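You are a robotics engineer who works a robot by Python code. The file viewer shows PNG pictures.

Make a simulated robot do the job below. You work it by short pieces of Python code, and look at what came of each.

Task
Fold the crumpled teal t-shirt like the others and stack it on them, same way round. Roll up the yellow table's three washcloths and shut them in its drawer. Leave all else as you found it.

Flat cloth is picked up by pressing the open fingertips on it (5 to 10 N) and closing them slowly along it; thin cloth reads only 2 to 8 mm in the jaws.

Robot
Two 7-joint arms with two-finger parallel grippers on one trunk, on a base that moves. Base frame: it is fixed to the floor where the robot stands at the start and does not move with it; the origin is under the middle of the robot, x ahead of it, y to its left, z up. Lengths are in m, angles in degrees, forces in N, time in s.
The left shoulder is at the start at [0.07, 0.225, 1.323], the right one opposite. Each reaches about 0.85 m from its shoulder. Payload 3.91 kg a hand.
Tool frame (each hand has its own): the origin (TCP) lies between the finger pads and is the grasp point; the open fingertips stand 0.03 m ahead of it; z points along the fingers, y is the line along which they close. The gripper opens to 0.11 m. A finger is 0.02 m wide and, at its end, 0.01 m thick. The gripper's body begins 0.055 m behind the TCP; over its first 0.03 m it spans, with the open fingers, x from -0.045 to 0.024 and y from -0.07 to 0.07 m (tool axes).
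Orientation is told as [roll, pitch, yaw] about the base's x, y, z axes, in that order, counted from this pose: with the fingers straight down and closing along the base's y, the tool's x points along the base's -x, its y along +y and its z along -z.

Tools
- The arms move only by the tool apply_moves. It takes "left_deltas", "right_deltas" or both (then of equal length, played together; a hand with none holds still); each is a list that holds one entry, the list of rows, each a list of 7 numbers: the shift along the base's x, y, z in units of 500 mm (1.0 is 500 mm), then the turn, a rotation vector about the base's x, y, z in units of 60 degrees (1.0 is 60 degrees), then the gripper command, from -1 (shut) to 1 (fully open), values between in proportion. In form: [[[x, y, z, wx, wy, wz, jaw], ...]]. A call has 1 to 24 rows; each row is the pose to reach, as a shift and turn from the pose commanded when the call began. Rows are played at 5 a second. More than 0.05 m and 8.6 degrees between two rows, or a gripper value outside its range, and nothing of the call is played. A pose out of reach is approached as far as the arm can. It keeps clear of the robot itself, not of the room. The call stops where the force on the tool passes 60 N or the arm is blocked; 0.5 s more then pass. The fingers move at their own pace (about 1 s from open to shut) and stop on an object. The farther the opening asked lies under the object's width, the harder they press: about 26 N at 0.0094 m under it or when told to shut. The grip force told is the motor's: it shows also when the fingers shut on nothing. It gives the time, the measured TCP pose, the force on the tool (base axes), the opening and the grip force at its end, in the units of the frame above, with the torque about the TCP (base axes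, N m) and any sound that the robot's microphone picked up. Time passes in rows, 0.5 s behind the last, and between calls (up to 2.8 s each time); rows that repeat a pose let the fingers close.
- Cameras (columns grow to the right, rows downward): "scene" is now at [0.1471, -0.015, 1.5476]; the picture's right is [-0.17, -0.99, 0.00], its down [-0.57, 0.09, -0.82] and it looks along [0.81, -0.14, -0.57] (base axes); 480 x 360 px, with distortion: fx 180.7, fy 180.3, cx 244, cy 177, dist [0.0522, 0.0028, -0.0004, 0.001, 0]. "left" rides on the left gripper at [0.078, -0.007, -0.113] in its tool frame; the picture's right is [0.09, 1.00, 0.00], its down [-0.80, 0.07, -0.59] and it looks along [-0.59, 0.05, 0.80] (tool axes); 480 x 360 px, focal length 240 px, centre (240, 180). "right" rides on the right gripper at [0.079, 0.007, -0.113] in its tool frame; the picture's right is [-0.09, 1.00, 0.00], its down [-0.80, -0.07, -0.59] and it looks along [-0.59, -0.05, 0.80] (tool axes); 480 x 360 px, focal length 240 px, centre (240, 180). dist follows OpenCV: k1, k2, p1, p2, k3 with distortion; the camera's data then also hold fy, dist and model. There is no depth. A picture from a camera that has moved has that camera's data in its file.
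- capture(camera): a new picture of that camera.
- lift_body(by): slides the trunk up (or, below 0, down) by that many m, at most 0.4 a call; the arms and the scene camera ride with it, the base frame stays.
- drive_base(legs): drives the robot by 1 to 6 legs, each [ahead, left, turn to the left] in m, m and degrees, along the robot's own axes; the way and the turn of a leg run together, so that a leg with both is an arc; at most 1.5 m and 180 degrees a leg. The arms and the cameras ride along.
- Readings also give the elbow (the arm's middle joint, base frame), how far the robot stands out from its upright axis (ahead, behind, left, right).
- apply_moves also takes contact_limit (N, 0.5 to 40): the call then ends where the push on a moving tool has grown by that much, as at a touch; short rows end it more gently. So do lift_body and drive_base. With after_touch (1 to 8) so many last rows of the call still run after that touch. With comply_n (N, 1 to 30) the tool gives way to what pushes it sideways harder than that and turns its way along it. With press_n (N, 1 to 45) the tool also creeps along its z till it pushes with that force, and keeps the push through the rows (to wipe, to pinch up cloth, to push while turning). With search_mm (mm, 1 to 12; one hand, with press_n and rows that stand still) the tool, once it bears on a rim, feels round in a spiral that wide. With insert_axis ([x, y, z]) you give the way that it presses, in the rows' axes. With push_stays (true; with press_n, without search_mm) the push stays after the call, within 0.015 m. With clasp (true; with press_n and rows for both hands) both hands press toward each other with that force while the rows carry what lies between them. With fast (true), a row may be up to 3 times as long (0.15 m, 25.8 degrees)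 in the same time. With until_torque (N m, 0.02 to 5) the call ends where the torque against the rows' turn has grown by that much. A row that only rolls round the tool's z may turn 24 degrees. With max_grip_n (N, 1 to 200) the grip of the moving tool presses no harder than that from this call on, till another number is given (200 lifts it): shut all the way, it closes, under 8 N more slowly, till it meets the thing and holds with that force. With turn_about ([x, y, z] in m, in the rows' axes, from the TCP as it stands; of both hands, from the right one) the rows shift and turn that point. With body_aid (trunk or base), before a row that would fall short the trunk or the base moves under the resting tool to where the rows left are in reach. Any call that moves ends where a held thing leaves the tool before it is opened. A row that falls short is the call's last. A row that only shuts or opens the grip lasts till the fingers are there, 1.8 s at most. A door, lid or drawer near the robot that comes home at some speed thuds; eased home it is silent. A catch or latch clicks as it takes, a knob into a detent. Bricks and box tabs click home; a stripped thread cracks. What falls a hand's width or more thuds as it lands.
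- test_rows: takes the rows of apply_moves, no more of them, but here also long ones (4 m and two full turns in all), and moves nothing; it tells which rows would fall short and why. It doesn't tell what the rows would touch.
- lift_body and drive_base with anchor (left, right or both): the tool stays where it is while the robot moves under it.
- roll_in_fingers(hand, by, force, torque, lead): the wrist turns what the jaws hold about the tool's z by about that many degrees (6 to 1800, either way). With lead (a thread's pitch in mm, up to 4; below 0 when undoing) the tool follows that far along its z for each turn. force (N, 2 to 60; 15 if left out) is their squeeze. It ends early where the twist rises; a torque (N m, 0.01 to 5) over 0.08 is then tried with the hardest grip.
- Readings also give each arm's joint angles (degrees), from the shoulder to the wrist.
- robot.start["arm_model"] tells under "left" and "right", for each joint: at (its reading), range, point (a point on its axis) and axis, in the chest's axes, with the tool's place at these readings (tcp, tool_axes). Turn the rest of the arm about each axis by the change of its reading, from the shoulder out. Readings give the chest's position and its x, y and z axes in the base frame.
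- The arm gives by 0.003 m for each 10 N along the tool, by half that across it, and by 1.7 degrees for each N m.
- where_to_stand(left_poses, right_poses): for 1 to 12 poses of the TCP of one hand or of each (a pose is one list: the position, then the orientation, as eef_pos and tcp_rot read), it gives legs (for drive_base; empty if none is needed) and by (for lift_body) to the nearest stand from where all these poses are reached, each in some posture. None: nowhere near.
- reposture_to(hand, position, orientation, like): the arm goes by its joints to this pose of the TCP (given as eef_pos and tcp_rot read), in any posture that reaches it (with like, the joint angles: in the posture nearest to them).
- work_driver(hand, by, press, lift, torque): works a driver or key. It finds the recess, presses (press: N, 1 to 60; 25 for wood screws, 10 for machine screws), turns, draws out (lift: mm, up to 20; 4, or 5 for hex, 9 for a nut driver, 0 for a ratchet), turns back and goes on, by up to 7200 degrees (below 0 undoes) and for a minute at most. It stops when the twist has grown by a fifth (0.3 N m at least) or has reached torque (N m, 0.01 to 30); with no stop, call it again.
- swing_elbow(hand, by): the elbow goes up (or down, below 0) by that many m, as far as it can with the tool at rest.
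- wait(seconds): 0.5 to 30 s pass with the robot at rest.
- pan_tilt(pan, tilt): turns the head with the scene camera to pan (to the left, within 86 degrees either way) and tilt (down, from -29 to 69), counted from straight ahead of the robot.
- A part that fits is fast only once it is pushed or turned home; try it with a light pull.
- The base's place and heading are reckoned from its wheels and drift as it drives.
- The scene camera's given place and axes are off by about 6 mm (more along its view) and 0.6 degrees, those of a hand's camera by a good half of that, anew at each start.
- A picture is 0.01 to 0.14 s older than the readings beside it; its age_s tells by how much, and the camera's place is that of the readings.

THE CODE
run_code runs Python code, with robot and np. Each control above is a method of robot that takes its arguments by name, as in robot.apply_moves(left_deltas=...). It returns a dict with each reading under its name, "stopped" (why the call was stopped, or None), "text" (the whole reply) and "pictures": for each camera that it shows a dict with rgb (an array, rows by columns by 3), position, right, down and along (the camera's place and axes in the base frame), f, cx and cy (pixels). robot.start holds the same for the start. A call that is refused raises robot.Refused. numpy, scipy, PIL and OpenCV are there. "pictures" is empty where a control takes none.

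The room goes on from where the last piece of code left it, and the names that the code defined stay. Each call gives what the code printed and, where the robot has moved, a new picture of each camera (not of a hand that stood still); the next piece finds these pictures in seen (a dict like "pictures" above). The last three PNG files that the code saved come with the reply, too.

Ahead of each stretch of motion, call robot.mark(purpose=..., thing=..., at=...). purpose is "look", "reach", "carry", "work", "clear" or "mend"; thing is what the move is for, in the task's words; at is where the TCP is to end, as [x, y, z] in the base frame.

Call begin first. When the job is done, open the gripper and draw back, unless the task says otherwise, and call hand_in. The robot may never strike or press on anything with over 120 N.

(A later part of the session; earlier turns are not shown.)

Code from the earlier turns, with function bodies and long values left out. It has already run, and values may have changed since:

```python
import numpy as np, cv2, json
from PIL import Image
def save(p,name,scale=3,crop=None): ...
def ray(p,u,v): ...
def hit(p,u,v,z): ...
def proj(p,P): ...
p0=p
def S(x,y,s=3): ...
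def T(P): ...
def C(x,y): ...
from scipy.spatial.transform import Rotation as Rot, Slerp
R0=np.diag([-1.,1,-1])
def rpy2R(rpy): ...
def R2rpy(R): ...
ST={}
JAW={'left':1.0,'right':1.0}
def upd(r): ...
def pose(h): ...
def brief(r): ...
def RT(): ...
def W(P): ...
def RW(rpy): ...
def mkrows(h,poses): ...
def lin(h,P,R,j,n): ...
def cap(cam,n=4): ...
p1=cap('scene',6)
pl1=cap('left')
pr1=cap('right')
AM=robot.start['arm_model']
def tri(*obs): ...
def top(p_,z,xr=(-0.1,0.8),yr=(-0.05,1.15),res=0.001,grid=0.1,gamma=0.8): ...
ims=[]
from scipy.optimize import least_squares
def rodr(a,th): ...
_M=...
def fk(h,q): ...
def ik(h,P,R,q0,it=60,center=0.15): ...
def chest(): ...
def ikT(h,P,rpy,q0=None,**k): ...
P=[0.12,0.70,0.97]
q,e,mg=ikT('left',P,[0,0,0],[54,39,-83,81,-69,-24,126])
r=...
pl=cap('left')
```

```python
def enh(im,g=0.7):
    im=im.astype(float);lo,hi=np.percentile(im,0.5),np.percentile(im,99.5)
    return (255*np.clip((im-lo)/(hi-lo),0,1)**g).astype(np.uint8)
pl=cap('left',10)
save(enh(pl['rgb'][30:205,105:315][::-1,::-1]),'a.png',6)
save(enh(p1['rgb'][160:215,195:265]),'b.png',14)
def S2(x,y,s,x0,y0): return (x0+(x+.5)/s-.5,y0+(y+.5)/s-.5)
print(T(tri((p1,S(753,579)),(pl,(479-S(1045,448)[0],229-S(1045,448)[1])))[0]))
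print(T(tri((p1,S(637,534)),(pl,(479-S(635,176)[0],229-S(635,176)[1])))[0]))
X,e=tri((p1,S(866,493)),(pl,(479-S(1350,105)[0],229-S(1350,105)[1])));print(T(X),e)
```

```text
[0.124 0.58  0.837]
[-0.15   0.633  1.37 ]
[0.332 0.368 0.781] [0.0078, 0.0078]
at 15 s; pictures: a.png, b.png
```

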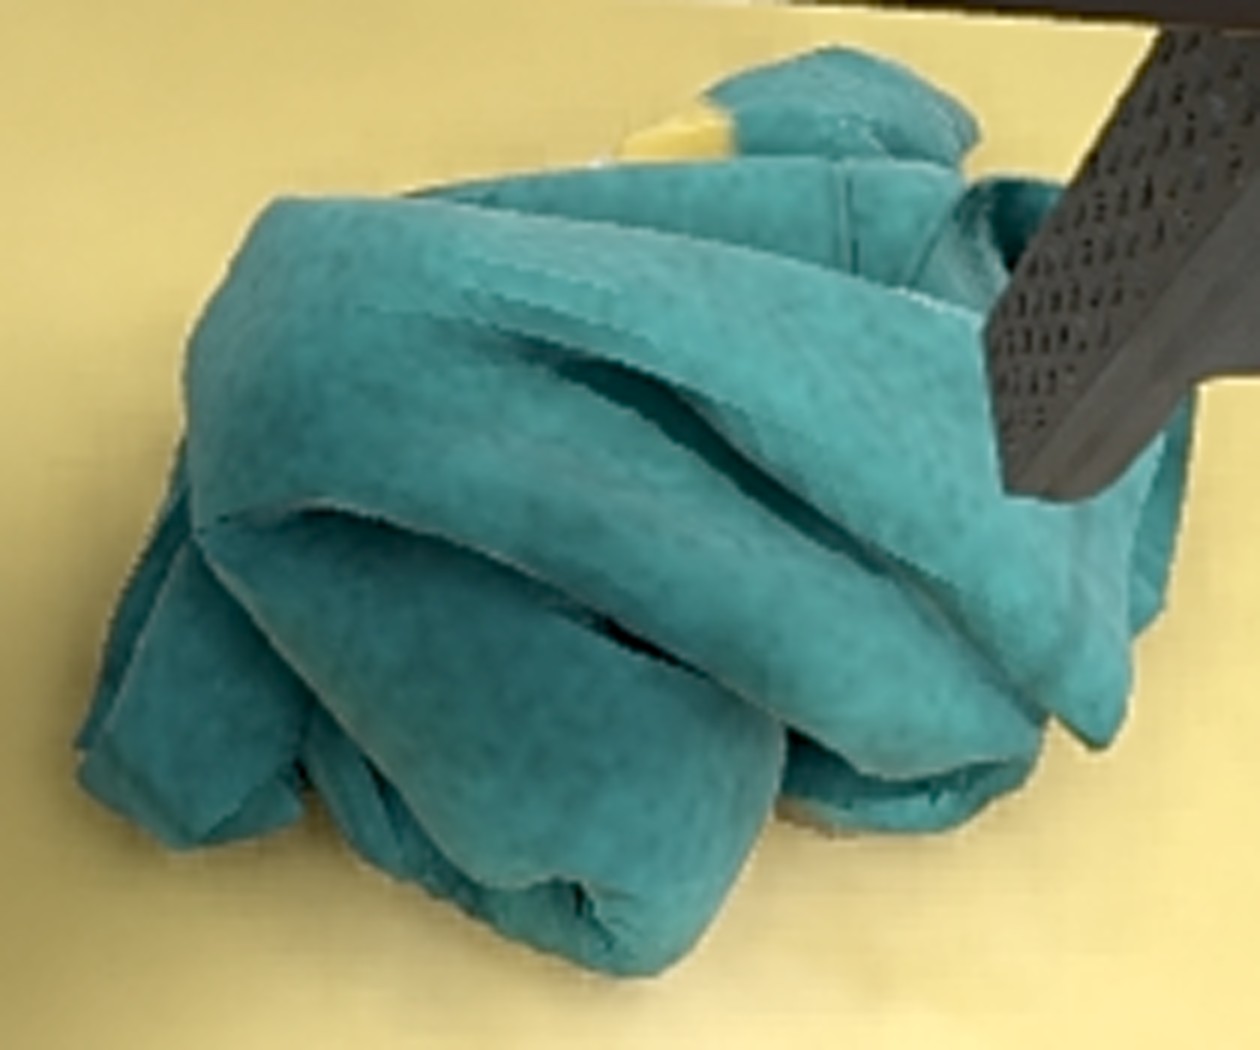

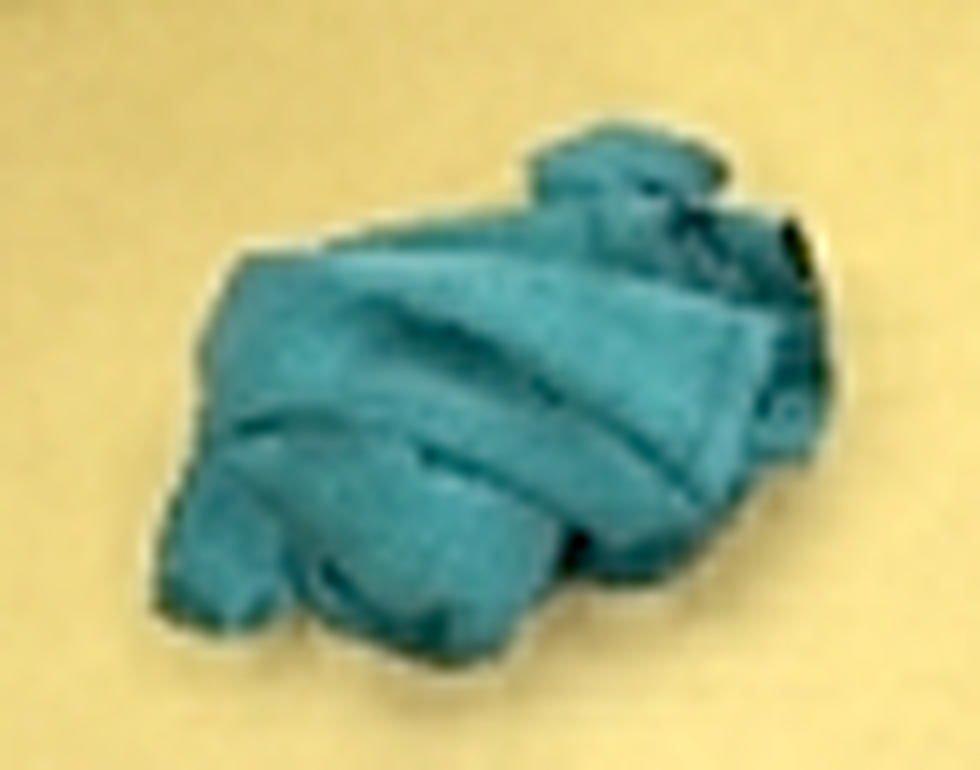

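```python
from scipy.interpolate import PchipInterpolator
def tp(h):
    P,R=pose(h);return T(P),RT().T@R
def asR(o): 
    o=np.array(o,float);return o if o.shape==(3,3) else rpy2R(o)
def g2j(g): return float(np.clip(g/0.055-1,-1,1))
def plan(wps,step=0.04,astep=7.5,nmin=2,ease=0.5,hold=0):
    # wps: {hand:[(P,rot,jaw),...]} in table frame; None keeps the former value
    hs=list(wps);K=len(wps[hs[0]]);D={}
    for h in hs:
        P,R=tp(h);Ps=[P];Rs=[R];Js=[JAW[h]]
        for P_,R_,j in wps[h]:
            Ps.append(Ps[-1] if P_ is None else np.array(P_,float));Rs.append(Rs[-1] if R_ is None else asR(R_));Js.append(Js[-1] if j is None else j)
        D[h]=(np.array(Ps),Rs,np.array(Js))
    d=np.array([max(max(np.linalg.norm(D[h][0][k+1]-D[h][0][k])/step,np.degrees(Rot.from_matrix(D[h][1][k+1]@D[h][1][k].T).magnitude())/astep,0.3) for h in hs) for k in range(K)])
    ts=np.r_[0,np.cumsum(d)];n=max(nmin,int(np.ceil(ts[-1])))
    while True:
        t=np.arange(n+1)/n;s=((1-ease)*t+ease*(3*t*t-2*t**3))*ts[-1];s=np.clip(s,0,ts[-1]);out={};ok=True
        for h in hs:
            Ps,Rs,Js=D[h];P=PchipInterpolator(ts,Ps)(s);R=Slerp(ts,Rot.from_matrix(Rs))(s);J=np.interp(s,ts,Js)
            if np.linalg.norm(np.diff(P,axis=0),axis=1).max()>step*1.2 or np.degrees((R[1:]*R[:-1].inv()).magnitude()).max()>astep*1.12: ok=False
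            out[h]=[(P[i],R[i].as_matrix(),J[i]) for i in range(1,n+1)];out[h]+=[out[h][-1]]*hold
        if ok: return out
        n+=1
def torows(pl_): return {h+'_deltas':mkrows(h,[(W(P),RT()@R,j) for P,R,j in v]) for h,v in pl_.items()}
def test(pl_):
    n=len(next(iter(pl_.values())));idx=np.unique(np.linspace(0,n-1,min(n,24)).round().astype(int))
    return robot.test_rows(**torows({h:[v[i] for i in idx] for h,v in pl_.items()}))['text']
def play(pl_,check=True,quiet=False,**kw):
    if check:
        t=test(pl_)
        if 'fall short' in t and 'would fall short' in t: print('NOT RUN:',t);raise RuntimeError('short')
    n=len(next(iter(pl_.values())));k=int(np.ceil(n/24));cuts=np.linspace(0,n,k+1).round().astype(int)
    for a,b in zip(cuts[:-1],cuts[1:]):
        r=upd(robot.apply_moves(**torows({h:v[a:b] for h,v in pl_.items()}),**kw))
        for h,v in pl_.items(): JAW[h]=v[b-1][2]
        if r['stopped']: break
    if not quiet: brief(r)
    return r
def move(left=None,right=None,step=0.04,astep=7.5,nmin=2,ease=0.5,hold=0,**kw):
    w={h:v for h,v in(('left',left),('right',right)) if v}
    return play(plan(w,step,astep,nmin,ease,hold),**kw)
def mark(purpose,thing,P): robot.mark(purpose=purpose,thing=thing,at=[float(x) for x in W(P)])
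SH="crumpled teal t-shirt"
def A6(x,y): return (314-((x+.5)/6-.5),204-((y+.5)/6-.5))
for z in(.8,.82,.84): print([T(hit(pl,*A6(*q),z)) for q in [(1100,745),(980,315),(1050,550)]])
pp=plan({'left':[([0.17,0.635,0.92],[0,0,-95],g2j(0.075))]})
print(len(pp['left']),test(pp))
```

```text
[array([0.122, 0.577, 0.8  ]), array([0.213, 0.587, 0.8  ]), array([0.159, 0.58 , 0.8  ])]
[array([0.117, 0.585, 0.82 ]), array([0.201, 0.594, 0.82 ]), array([0.151, 0.588, 0.82 ])]
[array([0.111, 0.593, 0.84 ]), array([0.189, 0.602, 0.84 ]), array([0.143, 0.596, 0.84 ])]
15 every row is in reach
at 15 s; pictures: scene
```

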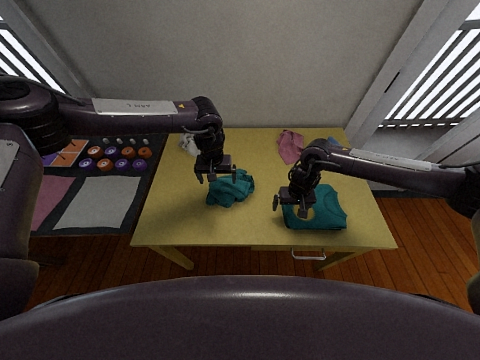

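```python
mark("reach",SH,[0.158,0.612,0.91])
r=move(left=[([0.158,0.612,0.91],[0,0,-95],g2j(0.08))])
pl2=cap('left',6);save(enh(pl2['rgb'][:240]),'a.png',3)
```

```text
t=18.1 stop=None
 l pos=[0.158 0.611 0.91 ] rot=[ -0.3   0.2 -94.9] F=[1.1 1.8 0.1] gap=0.0799 gf=0.2 q=[  91   -1 -126   63  -58   16   64] elb=[-0.01  0.81  1.32]
 r pos=[0.043 0.424 0.894] rot=[ 0.   0.  -0.2] F=[ 0.5 -1.5  0.5] gap=0.1102 gf=0.1 q=[ 68  43 -92 100 -75 -19 144] elb=[-0.1   0.19  1.23]
  | left joints allow a turn about the tool's z of: [250.0, -130.0]
at 18 s; pictures: scene, left, a.png
```

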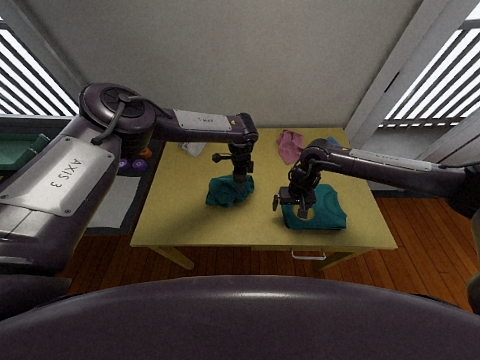

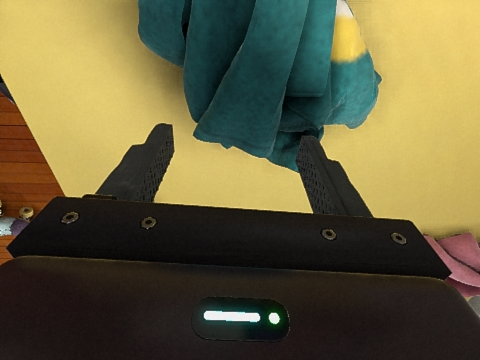

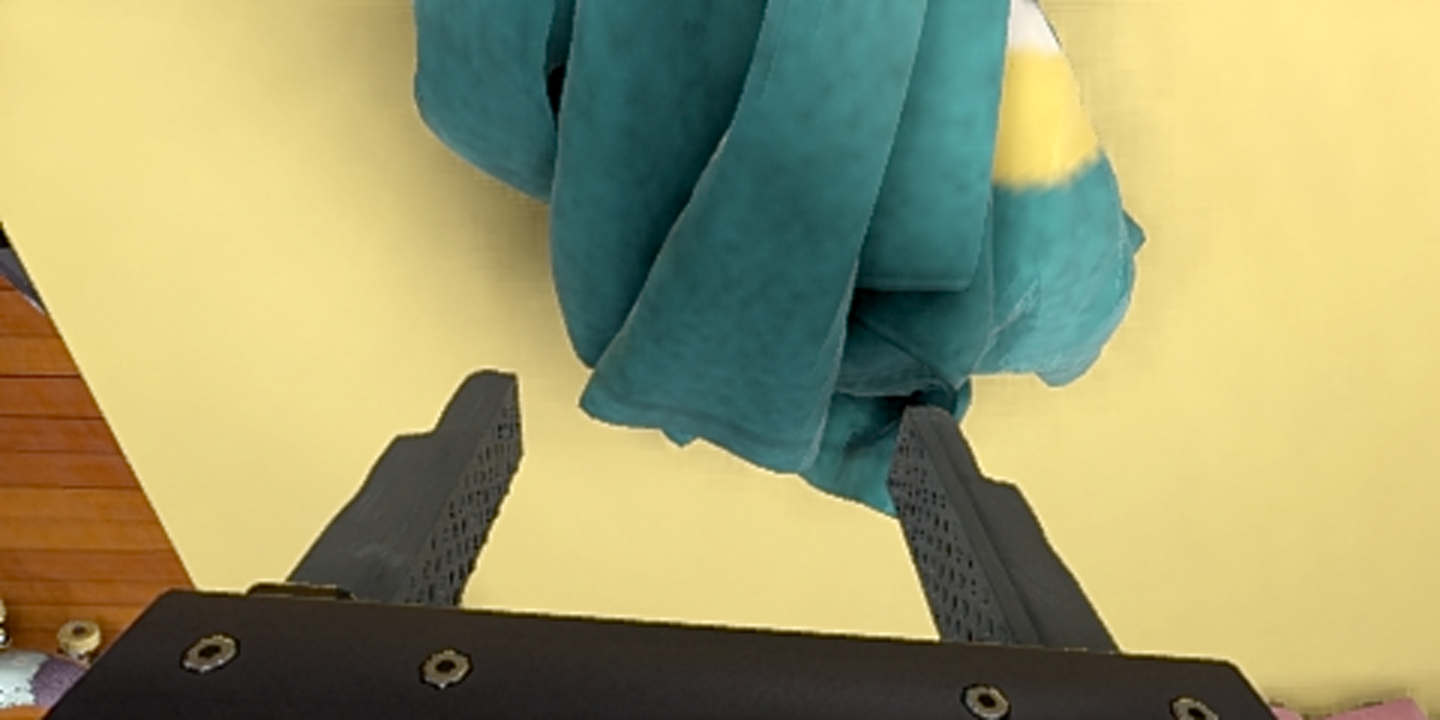

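```python
def tr(*o):
    X,e=tri(*o);print(np.round(T(X),4),e);return T(X)
tr((pl,A6(1100,748)),(pl2,S(581,407)))
tr((pl,A6(735,150)),(pl2,S(1000,185)))
tr((pl,A6(700,97)),(pl2,S(1100,150)))
tr((pl,A6(845,160)),(pl2,S(968,288)))
for z in(.8,.82,.84): print([T(hit(pl2,*S(*q),z)) for q in [(581,407),(805,470),(720,380)]])
Image.fromarray(np.hstack([top(pl,0.82,(0.0,0.35),(0.5,0.85),0.0005,0.05),top(pl2,0.82,(0.0,0.35),(0.5,0.85),0.0005,0.05)])).save('a.png')
```

```text
[0.115 0.589 0.821] [0.003, 0.003]
[0.22  0.653 0.845] [0.0049, 0.0049]
[0.249 0.657 0.827] [0.0051, 0.0051]
[0.218 0.631 0.847] [0.0045, 0.0045]
[array([0.11 , 0.582, 0.8  ]), array([0.187, 0.557, 0.8  ]), array([0.157, 0.591, 0.8  ])]
[array([0.114, 0.591, 0.82 ]), array([0.185, 0.569, 0.82 ]), array([0.157, 0.6  , 0.82 ])]
[array([0.119, 0.601, 0.84 ]), array([0.182, 0.581, 0.84 ]), array([0.157, 0.609, 0.84 ])]
at 18 s; pictures: a.png
```

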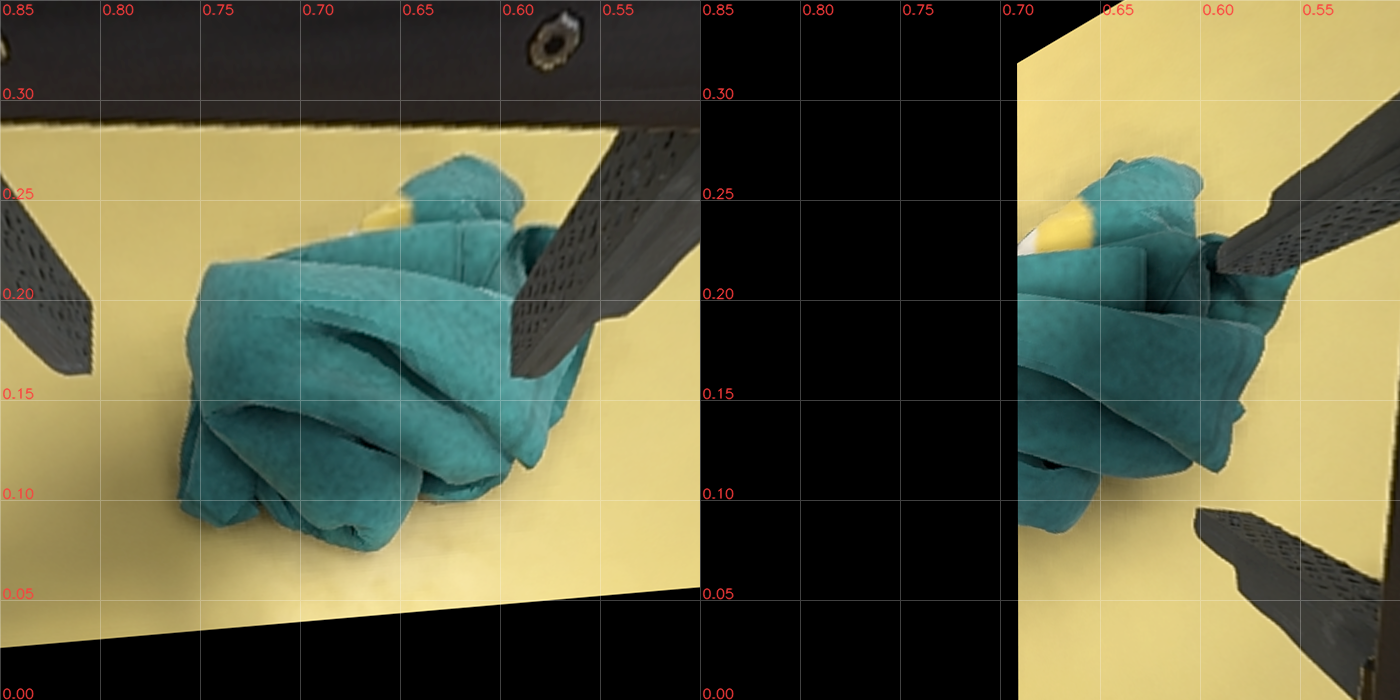

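```python
mark("reach",SH,[0.147,0.604,0.84])
r=move(left=[([0.147,0.604,0.84],[0,0,-100],None)],step=0.025,quiet=True)
r=move(left=[(None,None,-1)],nmin=6)
pl3=cap('left',2);save(enh(pl3['rgb'][:240]),'a.png',2)
```

```text
t=22.8 stop=None
 l pos=[0.148 0.605 0.84 ] rot=[   0.1   -0.2 -100. ] F=[ 1.9  1.5 -0.7] gap=0.0088 gf=19.1 q=[  80   -4 -126   54  -54   12   55] elb=[-0.02  0.79  1.26]
 r pos=[0.043 0.425 0.894] rot=[ 0.   0.  -0.2] F=[ 0.3 -0.9  1.5] gap=0.1102 gf=0.1 q=[ 67  43 -92 100 -75 -19 144] elb=[-0.1   0.19  1.23]
  | left joints allow a turn about the tool's z of: [240.0, -220.0]
at 23 s; pictures: scene, left, a.png
```

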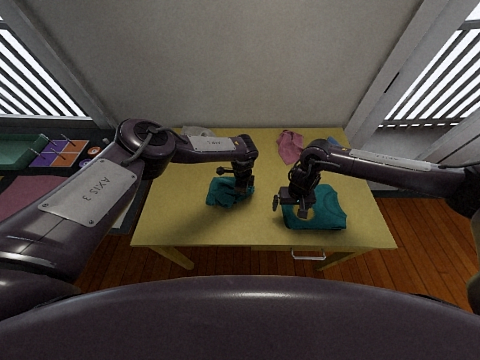

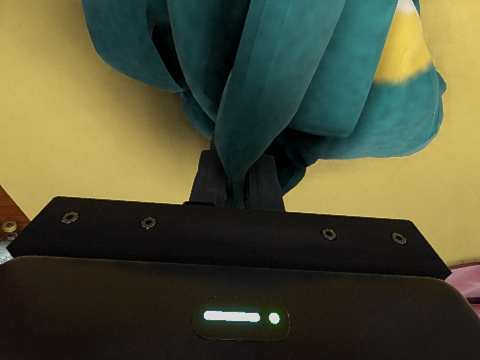

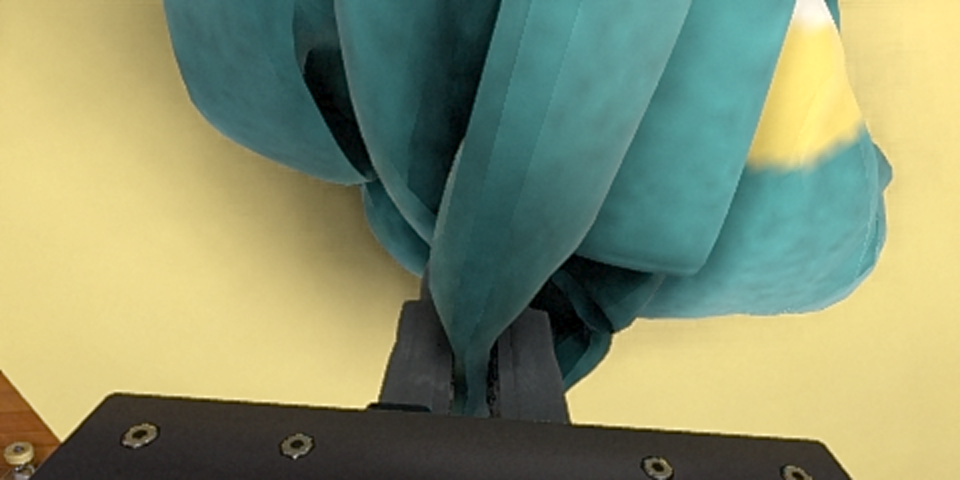

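```python
def ori(yaw,az=0,tilt=0):
    d=np.array([np.cos(np.radians(az)),np.sin(np.radians(az)),0]);ax=np.cross([0,0,-1.],d)
    return Rot.from_rotvec(ax*np.radians(tilt)).as_matrix()@rpy2R([0,0,yaw])
def ikT(h,P,o,q0=None,**k):
    c,A=chest();return ik(h,A.T@(W(P)-c),A.T@RT()@asR(o),ST[h+'_joint angles'] if q0 is None else q0,**k)
wl=[([0.16,0.68,1.05],ori(-100,-40,25),None),([0.17,0.72,1.36],ori(-100,-40,70),None)]
for w in wl: print(ikT('left',w[0],w[1]))
pp=plan({'left':wl});print(test(pp))
mark("work",SH,wl[-1][0])
r=play(pp)
r=upd(robot.wait(seconds=1.0))
ps=cap('scene',4);save(enh(ps['rgb'][0:280,100:380]),'a.png',4)
```

```text
(array([ 90.617,  39.382, -96.835, 101.249, -60.044,  -9.849,  49.774]), np.float64(2.514873391062877e-16), np.float64(23.95589861237636))
(array([103.589,  68.119, -78.141, 120.575, -40.988,  -3.745,  49.17 ]), np.float64(1.8552815132926052e-16), np.float64(23.42540524556965))
every row is in reach
t=30.3 stop=None
 l pos=[0.169 0.719 1.359] rot=[  66.9  -28.1 -118.9] F=[ 4.2 -0.7 -1.6] gap=0.0082 gf=18.0 q=[123  68 -99 122 -35  -2  53] elb=[-0.2   1.1   1.39]
 r pos=[0.043 0.426 0.894] rot=[-0.1  0.  -0.2] F=[-0.8 -0.7  1.1] gap=0.1102 gf=0.1 q=[ 67  43 -92 100 -75 -19 144] elb=[-0.1   0.19  1.23]
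  | left joints allow a turn about the tool's z of: [230.0, -120.0]
at 32 s; pictures: scene, left, a.png
```

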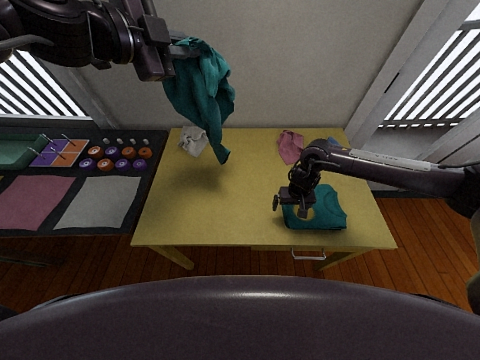

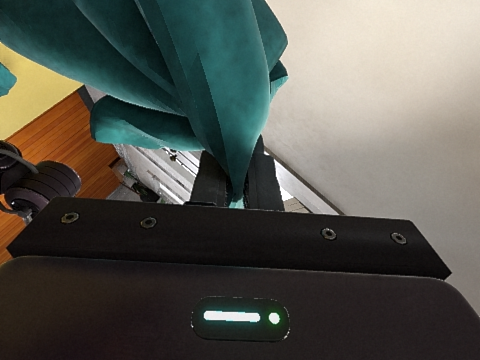

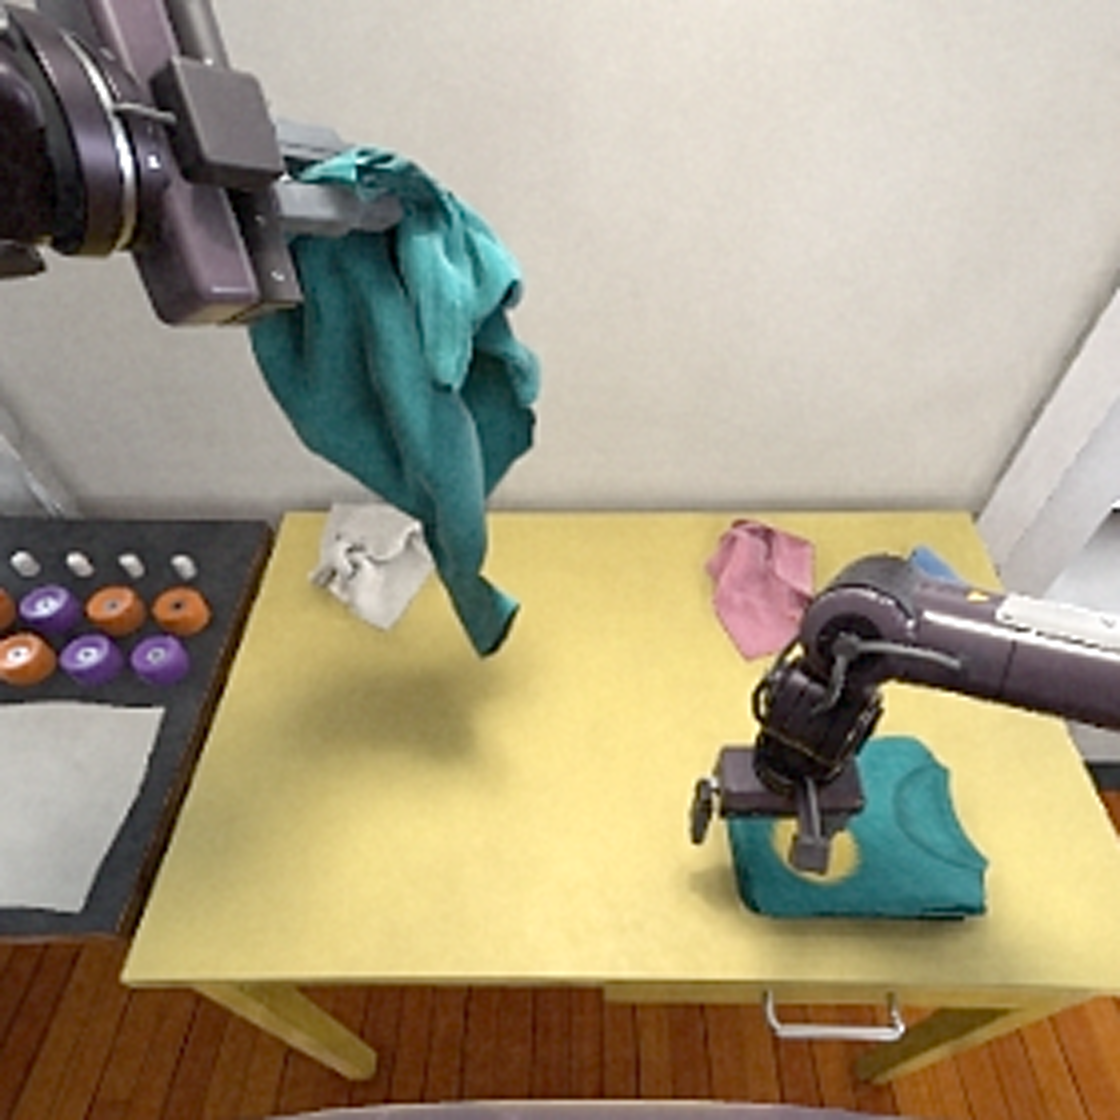

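```python
ps=cap('scene',12);save(enh(ps['rgb'][25:175,150:250]),'a.png',8)
pl4=cap('left',4);save(enh(pl4['rgb'][:220]),'b.png',3)
o,d=ray(ps,*S2(487,655,4,100,0))
for z in(.85,.9,.95,1.0): print(T(hit(ps,*S2(487,655,4,100,0),z)))
```

```text
[0.292 0.707 0.85 ]
[0.252 0.699 0.9  ]
[0.211 0.691 0.95 ]
[0.171 0.683 1.   ]
at 32 s; pictures: a.png, b.png
```

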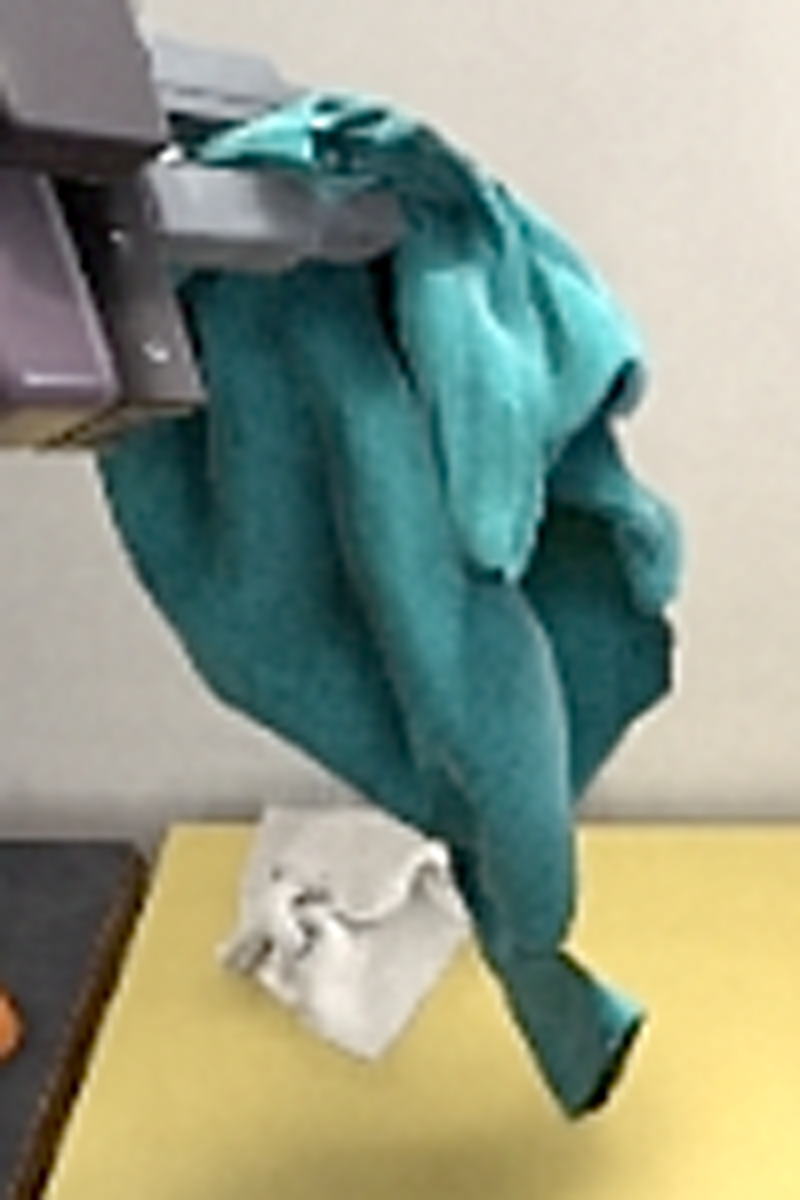

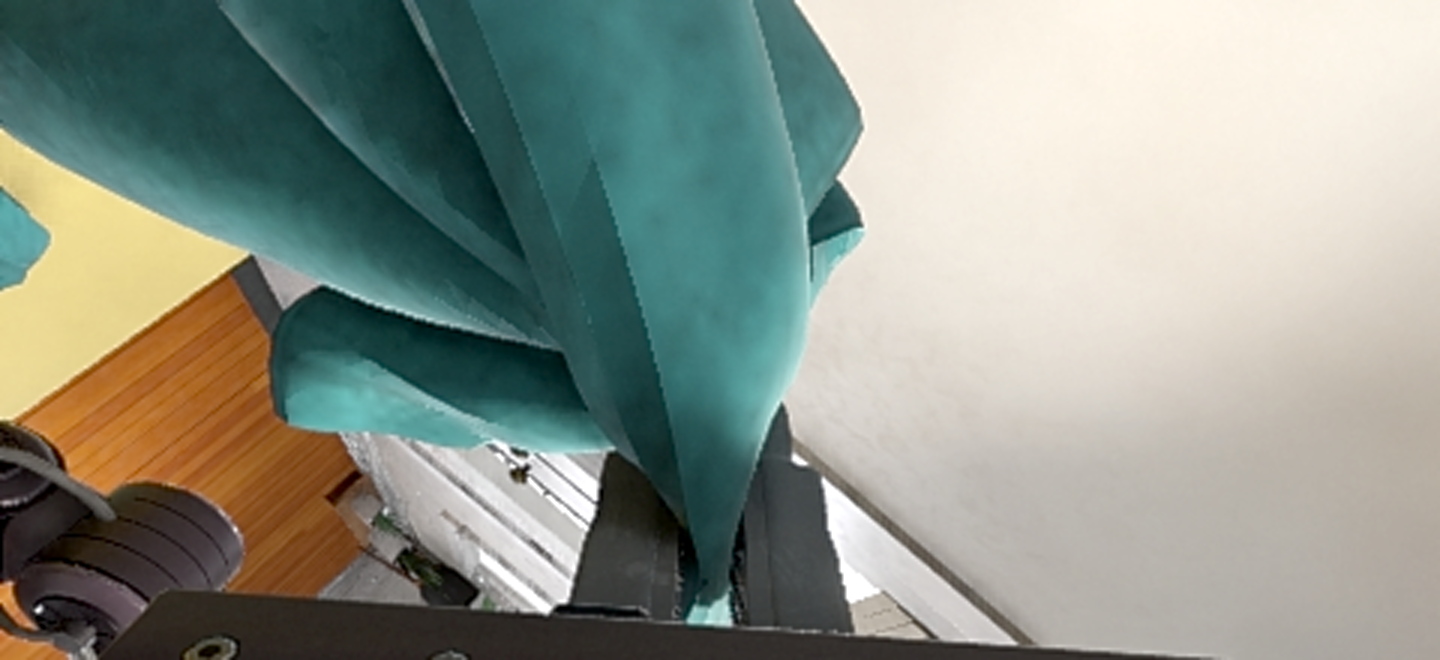

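```python
wr=[([0.06,0.45,0.97],ori(25,60,25),None),([0.11,0.55,1.02],ori(65,65,70),None)]
for w in wr: print(ikT('right',w[0],w[1]))
pp=plan({'right':wr});print(test(pp))
mark("reach",SH,wr[-1][0])
r=play(pp)
pr=cap('right',4);ps=cap('scene',4);save(enh(pr['rgb'][:240][::-1,::-1]),'a.png',3);save(enh(ps['rgb'][25:205,150:330]),'b.png',6)
```

```text
(array([ 62.245,  60.337, -79.995, 114.443, -56.89 , -12.857, 109.575]), np.float64(1.9376254630451125e-16), np.float64(27.109753431294564))
(array([ 47.42 ,  58.698, -78.831, 108.341,  -9.169,   9.165,  55.765]), np.float64(1.7718107426852084e-16), np.float64(35.6586913499421))
every row is in reach
t=35.5 stop=None
 l pos=[0.17  0.72  1.359] rot=[  66.9  -28.1 -118.9] F=[ 4.6 -0.3 -2.9] gap=0.0082 gf=17.6 q=[ 125   68 -102  122  -34   -2   53] elb=[-0.2   1.1   1.39]
 r pos=[0.111 0.55  1.02 ] rot=[  0.3 -70.2  65.1] F=[-1.   0.   1.6] gap=0.1102 gf=0.1 q=[ 55  60 -88 109  -4  10  58] elb=[-0.17  0.13  1.23]
  | right joints allow a turn about the tool's z of: [120.0, -250.0]
at 35 s; pictures: scene, right, a.png, b.png
```

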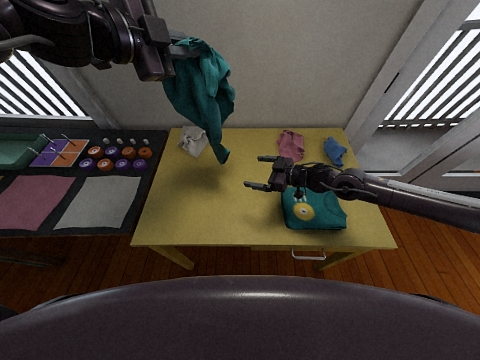

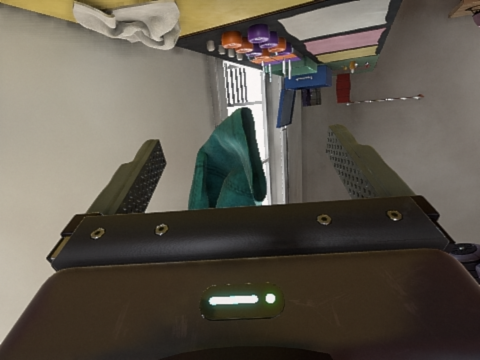

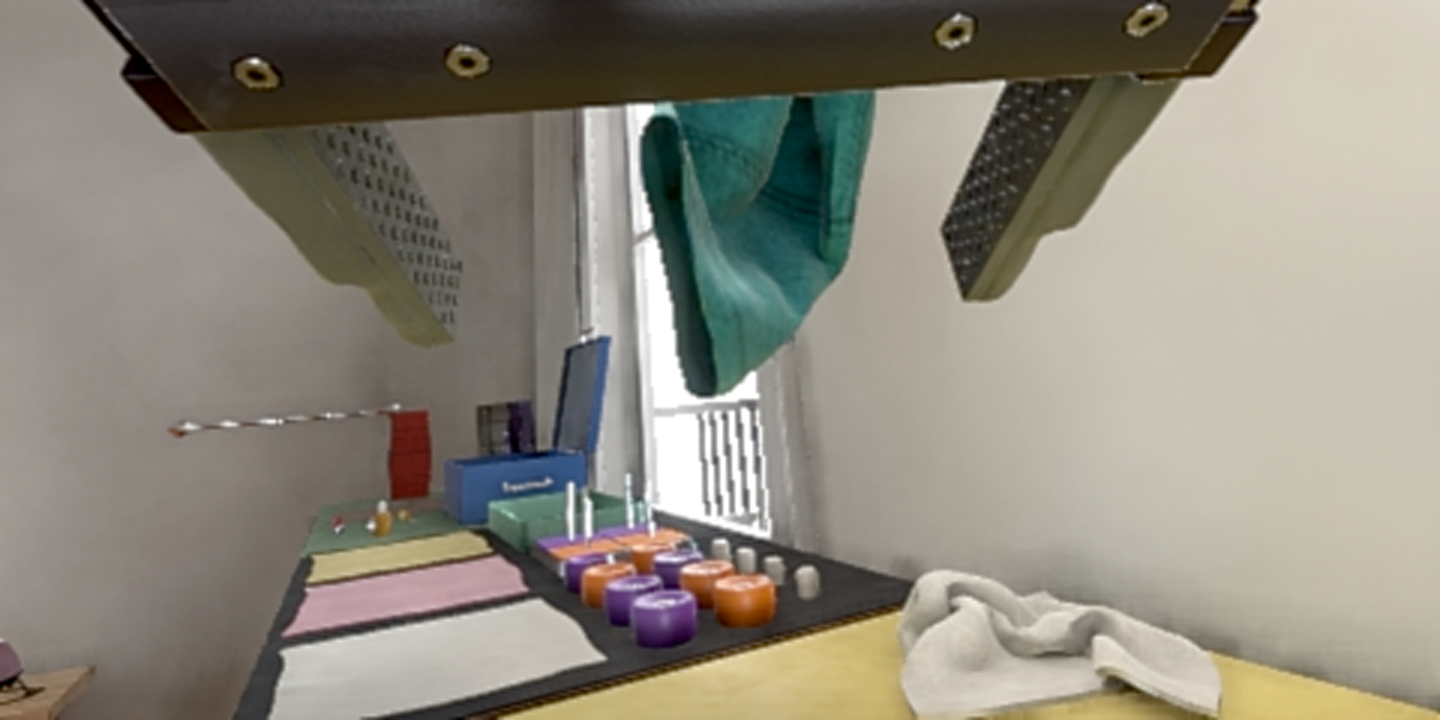

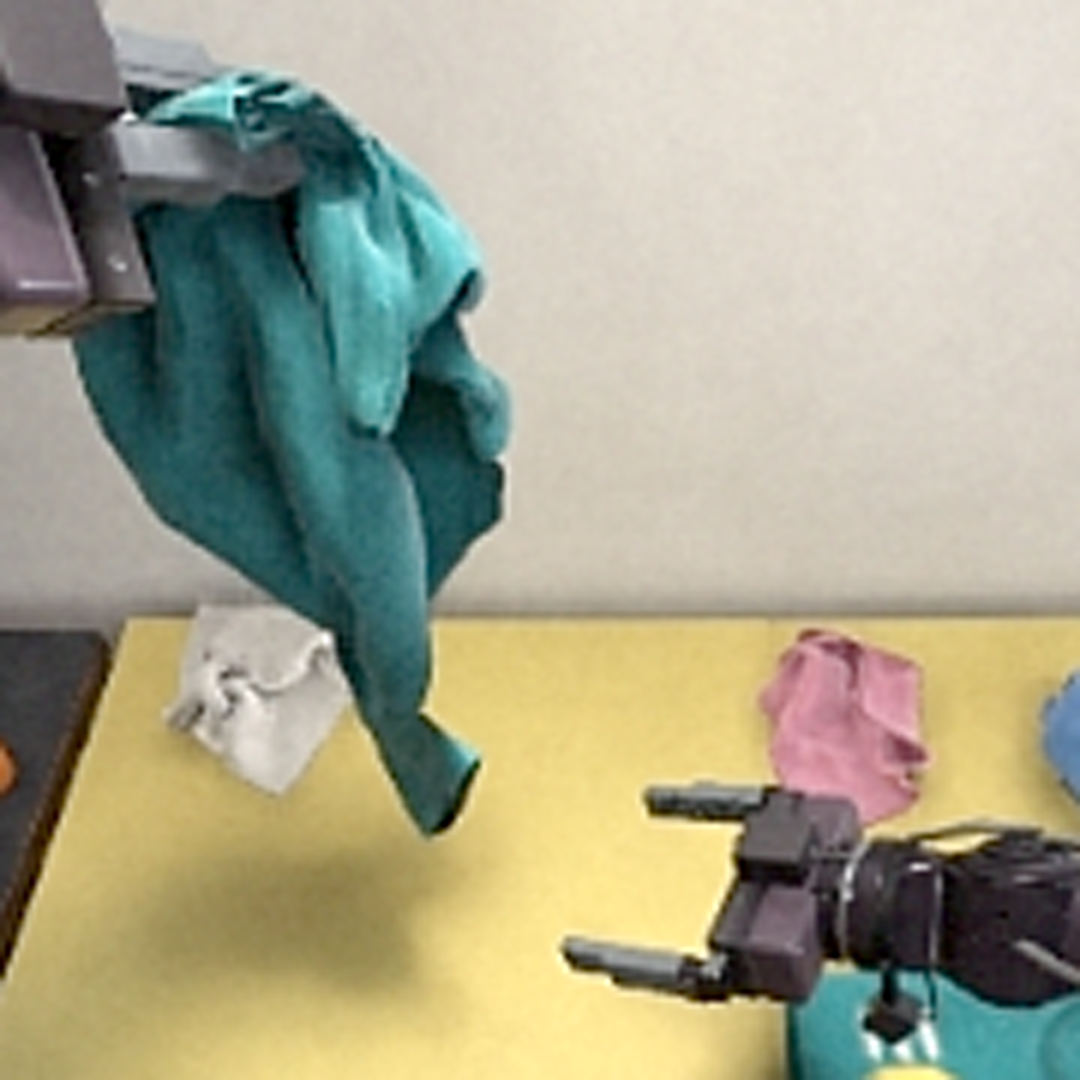

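```python
def B3(x,y,H=240,s=3): u,v=S(x,y,s);return (479-u,H-1-v)
a=tr((pr,B3(705,395)),(ps,S2(436,835,6,150,25)))
b=tr((pr,B3(655,120)),(ps,S2(478,760,6,150,25)))
def tips(h):
    P,R=pose(h);g=ST[h+'_finger_gap'];return np.array([P+R@np.array([0,s*(g/2+0.005),0.03]) for s in(-1,1)])
print((proj(ps,tips('right'))-[150,25]+.5)*6-.5,(proj(ps,tips('left'))-[150,25]+.5)*6-.5)
print(proj(pr,tips('right')))
tr((pr,B3(912,580)),(ps,S2(125,620,6,150,25)))
```

```text
[0.173 0.683 0.987] [0.005, 0.005]
[0.147 0.65  1.083] [0.006, 0.006]
[[647.42  813.701]
 [566.101 965.289]] [[284.934 188.52 ]
 [269.053 125.326]]
[[152.599 153.473]
 [330.98  139.665]]
[0.548 1.02  0.818] [0.0235, 0.0235]
at 35 s; pictures: none, as the robot has not moved
```

```python
CAL={'scene':np.zeros(6),'left':np.zeros(6),'right':np.zeros(6)}
def corr(p_,cam,x=None):
    x=CAL[cam] if x is None else x
    raw=p_.get('raw',{k:np.array(p_[k]) for k in('position','right','down','along')})
    M=np.stack([raw['right'],raw['down'],raw['along']],1);M2=M@Rot.from_rotvec(x[3:]).as_matrix()
    q=dict(p_);q.update(raw=raw,cam=cam,position=raw['position']+M@x[:3],right=M2[:,0],down=M2[:,1],along=M2[:,2]);return q
KN=[] # (cam,pic,uv,Pworld,sigma)
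MT=[] # list of [(cam,pic,uv),...]
tR=tips('right');tL=tips('left')
KN+=[('scene',ps,S2(646,800,6,150,25),tR[0],0.5),('scene',ps,S2(563,950,6,150,25),tR[1],0.5),('scene',ps,S2(302,170,6,150,25),tL[0],1.0)]
Rz=rpy2R([0,0,13.7])
KN+=[('scene',p1,S(536,636),np.array([0.8352,0.7836,0.8787])+Rz@[0,-0.06,0.03],0.6),('scene',p1,S(823,632),np.array([0.9494,0.3003,0.8942])+Rz@[0,0.06,0.03],0.6)]
MT+=[[('left',pl,A6(1100,748)),('left',pl2,S(581,407))],[('left',pl,A6(845,160)),('left',pl2,S(968,288))],[('left',pl,A6(700,97)),('left',pl2,S(1100,150))],
     [('right',pr,B3(705,395)),('scene',ps,S2(436,835,6,150,25))],[('right',pr,B3(655,120)),('scene',ps,S2(478,760,6,150,25))],
     [('scene',p1,S(866,493)),('left',pl,(479-S(1350,105)[0],229-S(1350,105)[1]))],
     [('right',pr,B3(603,660)),('scene',ps,S2(165,708,4,100,0))]]
def calib():
    cams=list(CAL);sg=np.r_[[.006,.006,.009],[np.radians(.6)]*3,([.0035]*3+[np.radians(.35)]*3)*2]
    def res(x):
        X={c:x[6*i:6*i+6] for i,c in enumerate(cams)};o=list(x/sg)
        for c,p_,uv,P,s in KN: o+=list((proj(corr(p_,c,X[c]),P)[0]-uv)/s)
        for m in MT:
            ob=[(corr(p_,c,X[c]),uv) for c,p_,uv in m];P,_=tri(*ob)
            for q,uv in ob: o+=list((proj(q,P)[0]-uv)/1.0)
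        return np.array(o)
    s=least_squares(res,np.zeros(18),x_scale=sg,loss='soft_l1')
    for i,c in enumerate(cams): CAL[c]=s.x[6*i:6*i+6];print(c,CAL[c][:3]*1000,np.degrees(CAL[c][3:]))
    print(res(s.x)[18:].round(1))
calib()
def cap(cam,n=4):
    ps_=[robot.capture(camera=cam)['pictures'][cam] for _ in range(n)]
    q=dict(ps_[-1]);q['rgb']=np.mean([x['rgb'].astype(float) for x in ps_],0).round().astype(np.uint8);return corr(q,cam)
for m in MT: tr(*[(corr(p_,c),uv) for c,p_,uv in m])
```

```text
scene [-2.334  8.526 -0.838] [0.144 0.119 0.139]
left [0.823 7.824 2.322] [-0.049  0.037 -0.061]
right [-2.747  2.292 -0.262] [-0.07  -0.086  0.042]
[ 0.9  0.8  1.7  0.9 -2.3 -0.1 -0.5 -2.5 -0.5 -2.7 -0.9  0.1 -0.2 -1.   0.2 -0.  -0.   0.4  0.2  0.  -0.1  0.5  0.1 -0.1  0.  -0.1 -0.5  0.5 -0.1  0.2 -0.
  0.1 -0.   0.1  0.  -0.   0.  -0. ]
[0.119 0.593 0.841] [0.0008, 0.0008]
[0.211 0.634 0.871] [0.0003, 0.0003]
[0.24  0.657 0.851] [0.0003, 0.0003]
[0.172 0.682 0.987] [0.0002, 0.0002]
[0.145 0.649 1.081] [0.0008, 0.0008]
[0.335 0.368 0.779] [0.0002, 0.0002]
[0.259 1.102 0.782] [0.0001, 0.0001]
at 35 s; pictures: none, as the robot has not moved
```

```python
def toolpt(p_,h,x):
    raw=p_.get('raw',p_);M=np.stack([raw['right'],raw['down'],raw['along']],1)
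    Mt,ct={'left':(np.array([[0.09,1,0],[-0.8,0.07,-0.59],[-0.59,0.05,0.8]]).T,[0.078,-0.007,-0.113]),'right':(np.array([[-0.09,1,0],[-0.8,-0.07,-0.59],[-0.59,-0.05,0.8]]).T,[0.079,0.007,-0.113])}[h]
    return np.array(raw['position'])+M@MOUNT[h][0].T@(np.array(x)-MOUNT[h][1])
MOUNT={}
for h in('left','right'):
    q=cap(h,1)['raw'];P,R=pose(h);MOUNT[h]=(R.T@np.stack([q['right'],q['down'],q['along']],1),R.T@(q['position']-P))
for h,p_,uv in(('left',pl,[(148.5,122.5),(325.5,137.5)]),('right',pr,[(159.5,139.5),(328.5,124.5)])):
    for s,u in zip((-1,1),uv):
        Pw=toolpt(p_,h,[0.009,s*0.0551,0.03]);print(proj(p_['raw']|{'f':240,'cx':240,'cy':180} if 'raw' in p_ else p_,Pw),u);KN.append((h,p_,u,Pw,1.5))
MT.pop(1);MT.pop(1)
calib()
for m in MT: tr(*[(corr(p_,c),uv) for c,p_,uv in m])
```

```text
[[155.672 128.866]] (148.5, 122.5)
[[325.264 142.476]] (325.5, 137.5)
[[155.864 141.119]] (159.5, 139.5)
[[324.949 127.573]] (328.5, 124.5)
scene [-2.977  6.682 -1.128] [-0.08   0.174  0.211]
left [2.014 2.117 5.149] [-0.155  0.006 -0.193]
right [-2.126  1.436 -0.23 ] [-0.074 -0.114  0.127]
[ 0.8  0.4  1.8  0.5 -2.5 -0.1 -0.3 -2.8 -0.5 -3.3  0.7  0.1 -0.3  0.   0.1 -0.4  0.1  0.2 -0.2  0.  -0.  -0.2  0.  -0.   0.  -0.  -0.7  0.6 -0.2  0.3  0.
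  0.2  0.   0.7  0.1 -0.   0.  -0. ]
[0.119 0.591 0.828] [0.0002, 0.0002]
[0.171 0.682 0.986] [0.0, 0.0]
[0.145 0.649 1.081] [0.001, 0.001]
[0.337 0.366 0.772] [0.0012, 0.0012]
[0.258 1.102 0.782] [0.0001, 0.0001]
at 35 s; pictures: none, as the robot has not moved
```

```python
mark("reach",SH,[0.172,0.678,1.02])
r=move(right=[([0.172,0.678,1.02],None,g2j(0.09))],step=0.035,quiet=True)
r=move(right=[(None,None,-1)],nmin=6)
```

```text
t=50.6 stop=None
 l pos=[0.169 0.72  1.359] rot=[  66.9  -28.1 -118.9] F=[ 5.1 -1.1 -1.6] gap=0.0082 gf=17.6 q=[ 125   68 -102  122  -34   -2   54] elb=[-0.2   1.1   1.39]
 r pos=[0.171 0.678 1.021] rot=[ -0.2 -69.9  65.3] F=[-0.5 -1.2  2. ] gap=0.0034 gf=4.9 q=[ 58  34 -87  92  -8   1  61] elb=[-0.09  0.22  1.19]
  | right joints allow a turn about the tool's z of: [160.0, -270.0]
at 51 s; pictures: scene, right
```

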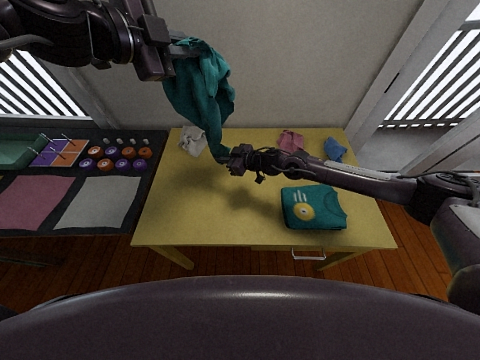

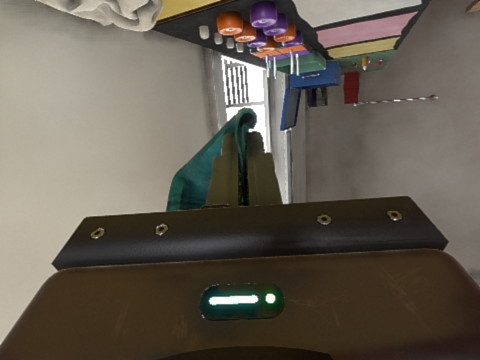

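```python
wr=[([0.17,0.55,1.15],None,None),([0.17,0.56,1.33],None,None),([0.17,0.62,1.42],ori(60,60,80),None)]
wl=[([0.17,0.78,1.34],None,None),([0.17,0.84,1.24],ori(-90,-50,50),None),([0.16,0.84,1.20],ori(-80,-55,35),None)]
pp=plan({'left':wl,'right':wr});print(test(pp),len(pp['left']))
mark("work",SH,wr[-1][0])
r=play(pp)
```

```text
every row is in reach 13
t=53.8 stop=None
 l pos=[0.159 0.839 1.202] rot=[ 16.9 -31.5 -84.3] F=[ 1.2 -3.7  3.7] gap=0.0082 gf=17.7 q=[ 120   67 -109  105  -60   21   57] elb=[-0.19  1.1   1.38]
 r pos=[0.17  0.622 1.419] rot=[ -0.5 -79.5  60.6] F=[-1.2  2.3 -5.7] gap=0.0037 gf=5.8 q=[ 94  46 -66 109 -35   2 100] elb=[-0.09  0.17  1.34]
  | left joints allow a turn about the tool's z of: [230.0, -120.0]
  | right joints allow a turn about the tool's z of: [90.0, -290.0]
at 54 s; pictures: scene, right, left
```

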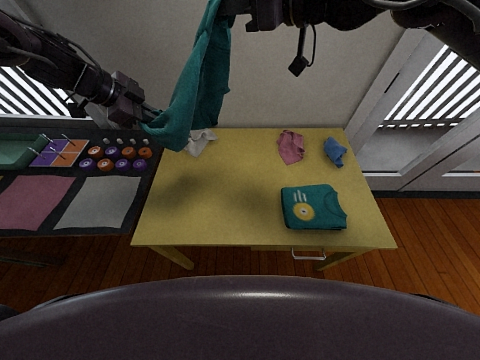

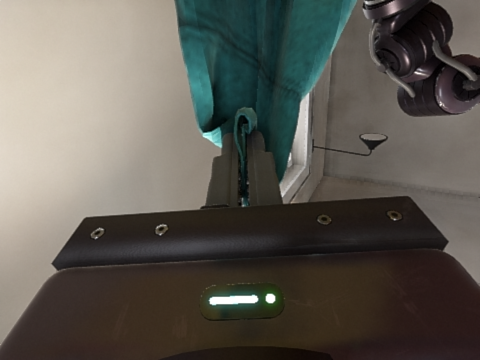

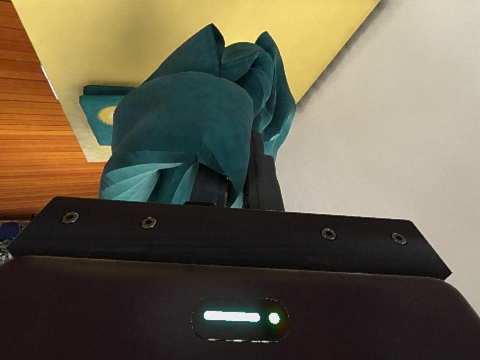

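```python
mark("clear",SH,[0.10,0.88,1.08])
r=move(left=[(None,None,0.6)],nmin=3,quiet=True)
r=move(left=[([0.12,0.90,1.21],None,1),([0.10,0.88,1.08],ori(-65,-65,55),1)],hold=4)
ps=cap('scene',10);save(enh(ps['rgb'][0:220,130:300]),'a.png',5)
pl=cap('left',4);save(enh(pl['rgb'][:240][::-1,::-1]),'b.png',3)
```

```text
t=60.2 stop=None
 l pos=[0.1   0.881 1.078] rot=[  0.3 -54.7 -65.5] F=[3.1 0.8 0.1] gap=0.1102 gf=0.0 q=[ 102   88 -118  109  -32   32   56] elb=[-0.28  1.13  1.32]
 r pos=[0.171 0.621 1.419] rot=[  0.8 -80.1  59.3] F=[0.2 0.1 0. ] gap=0.0034 gf=5.2 q=[ 93  47 -65 109 -35   2 100] elb=[-0.1   0.17  1.34]
  | left joints allow a turn about the tool's z of: [230.0, -110.0]
at 63 s; pictures: scene, left, a.png, b.png
```

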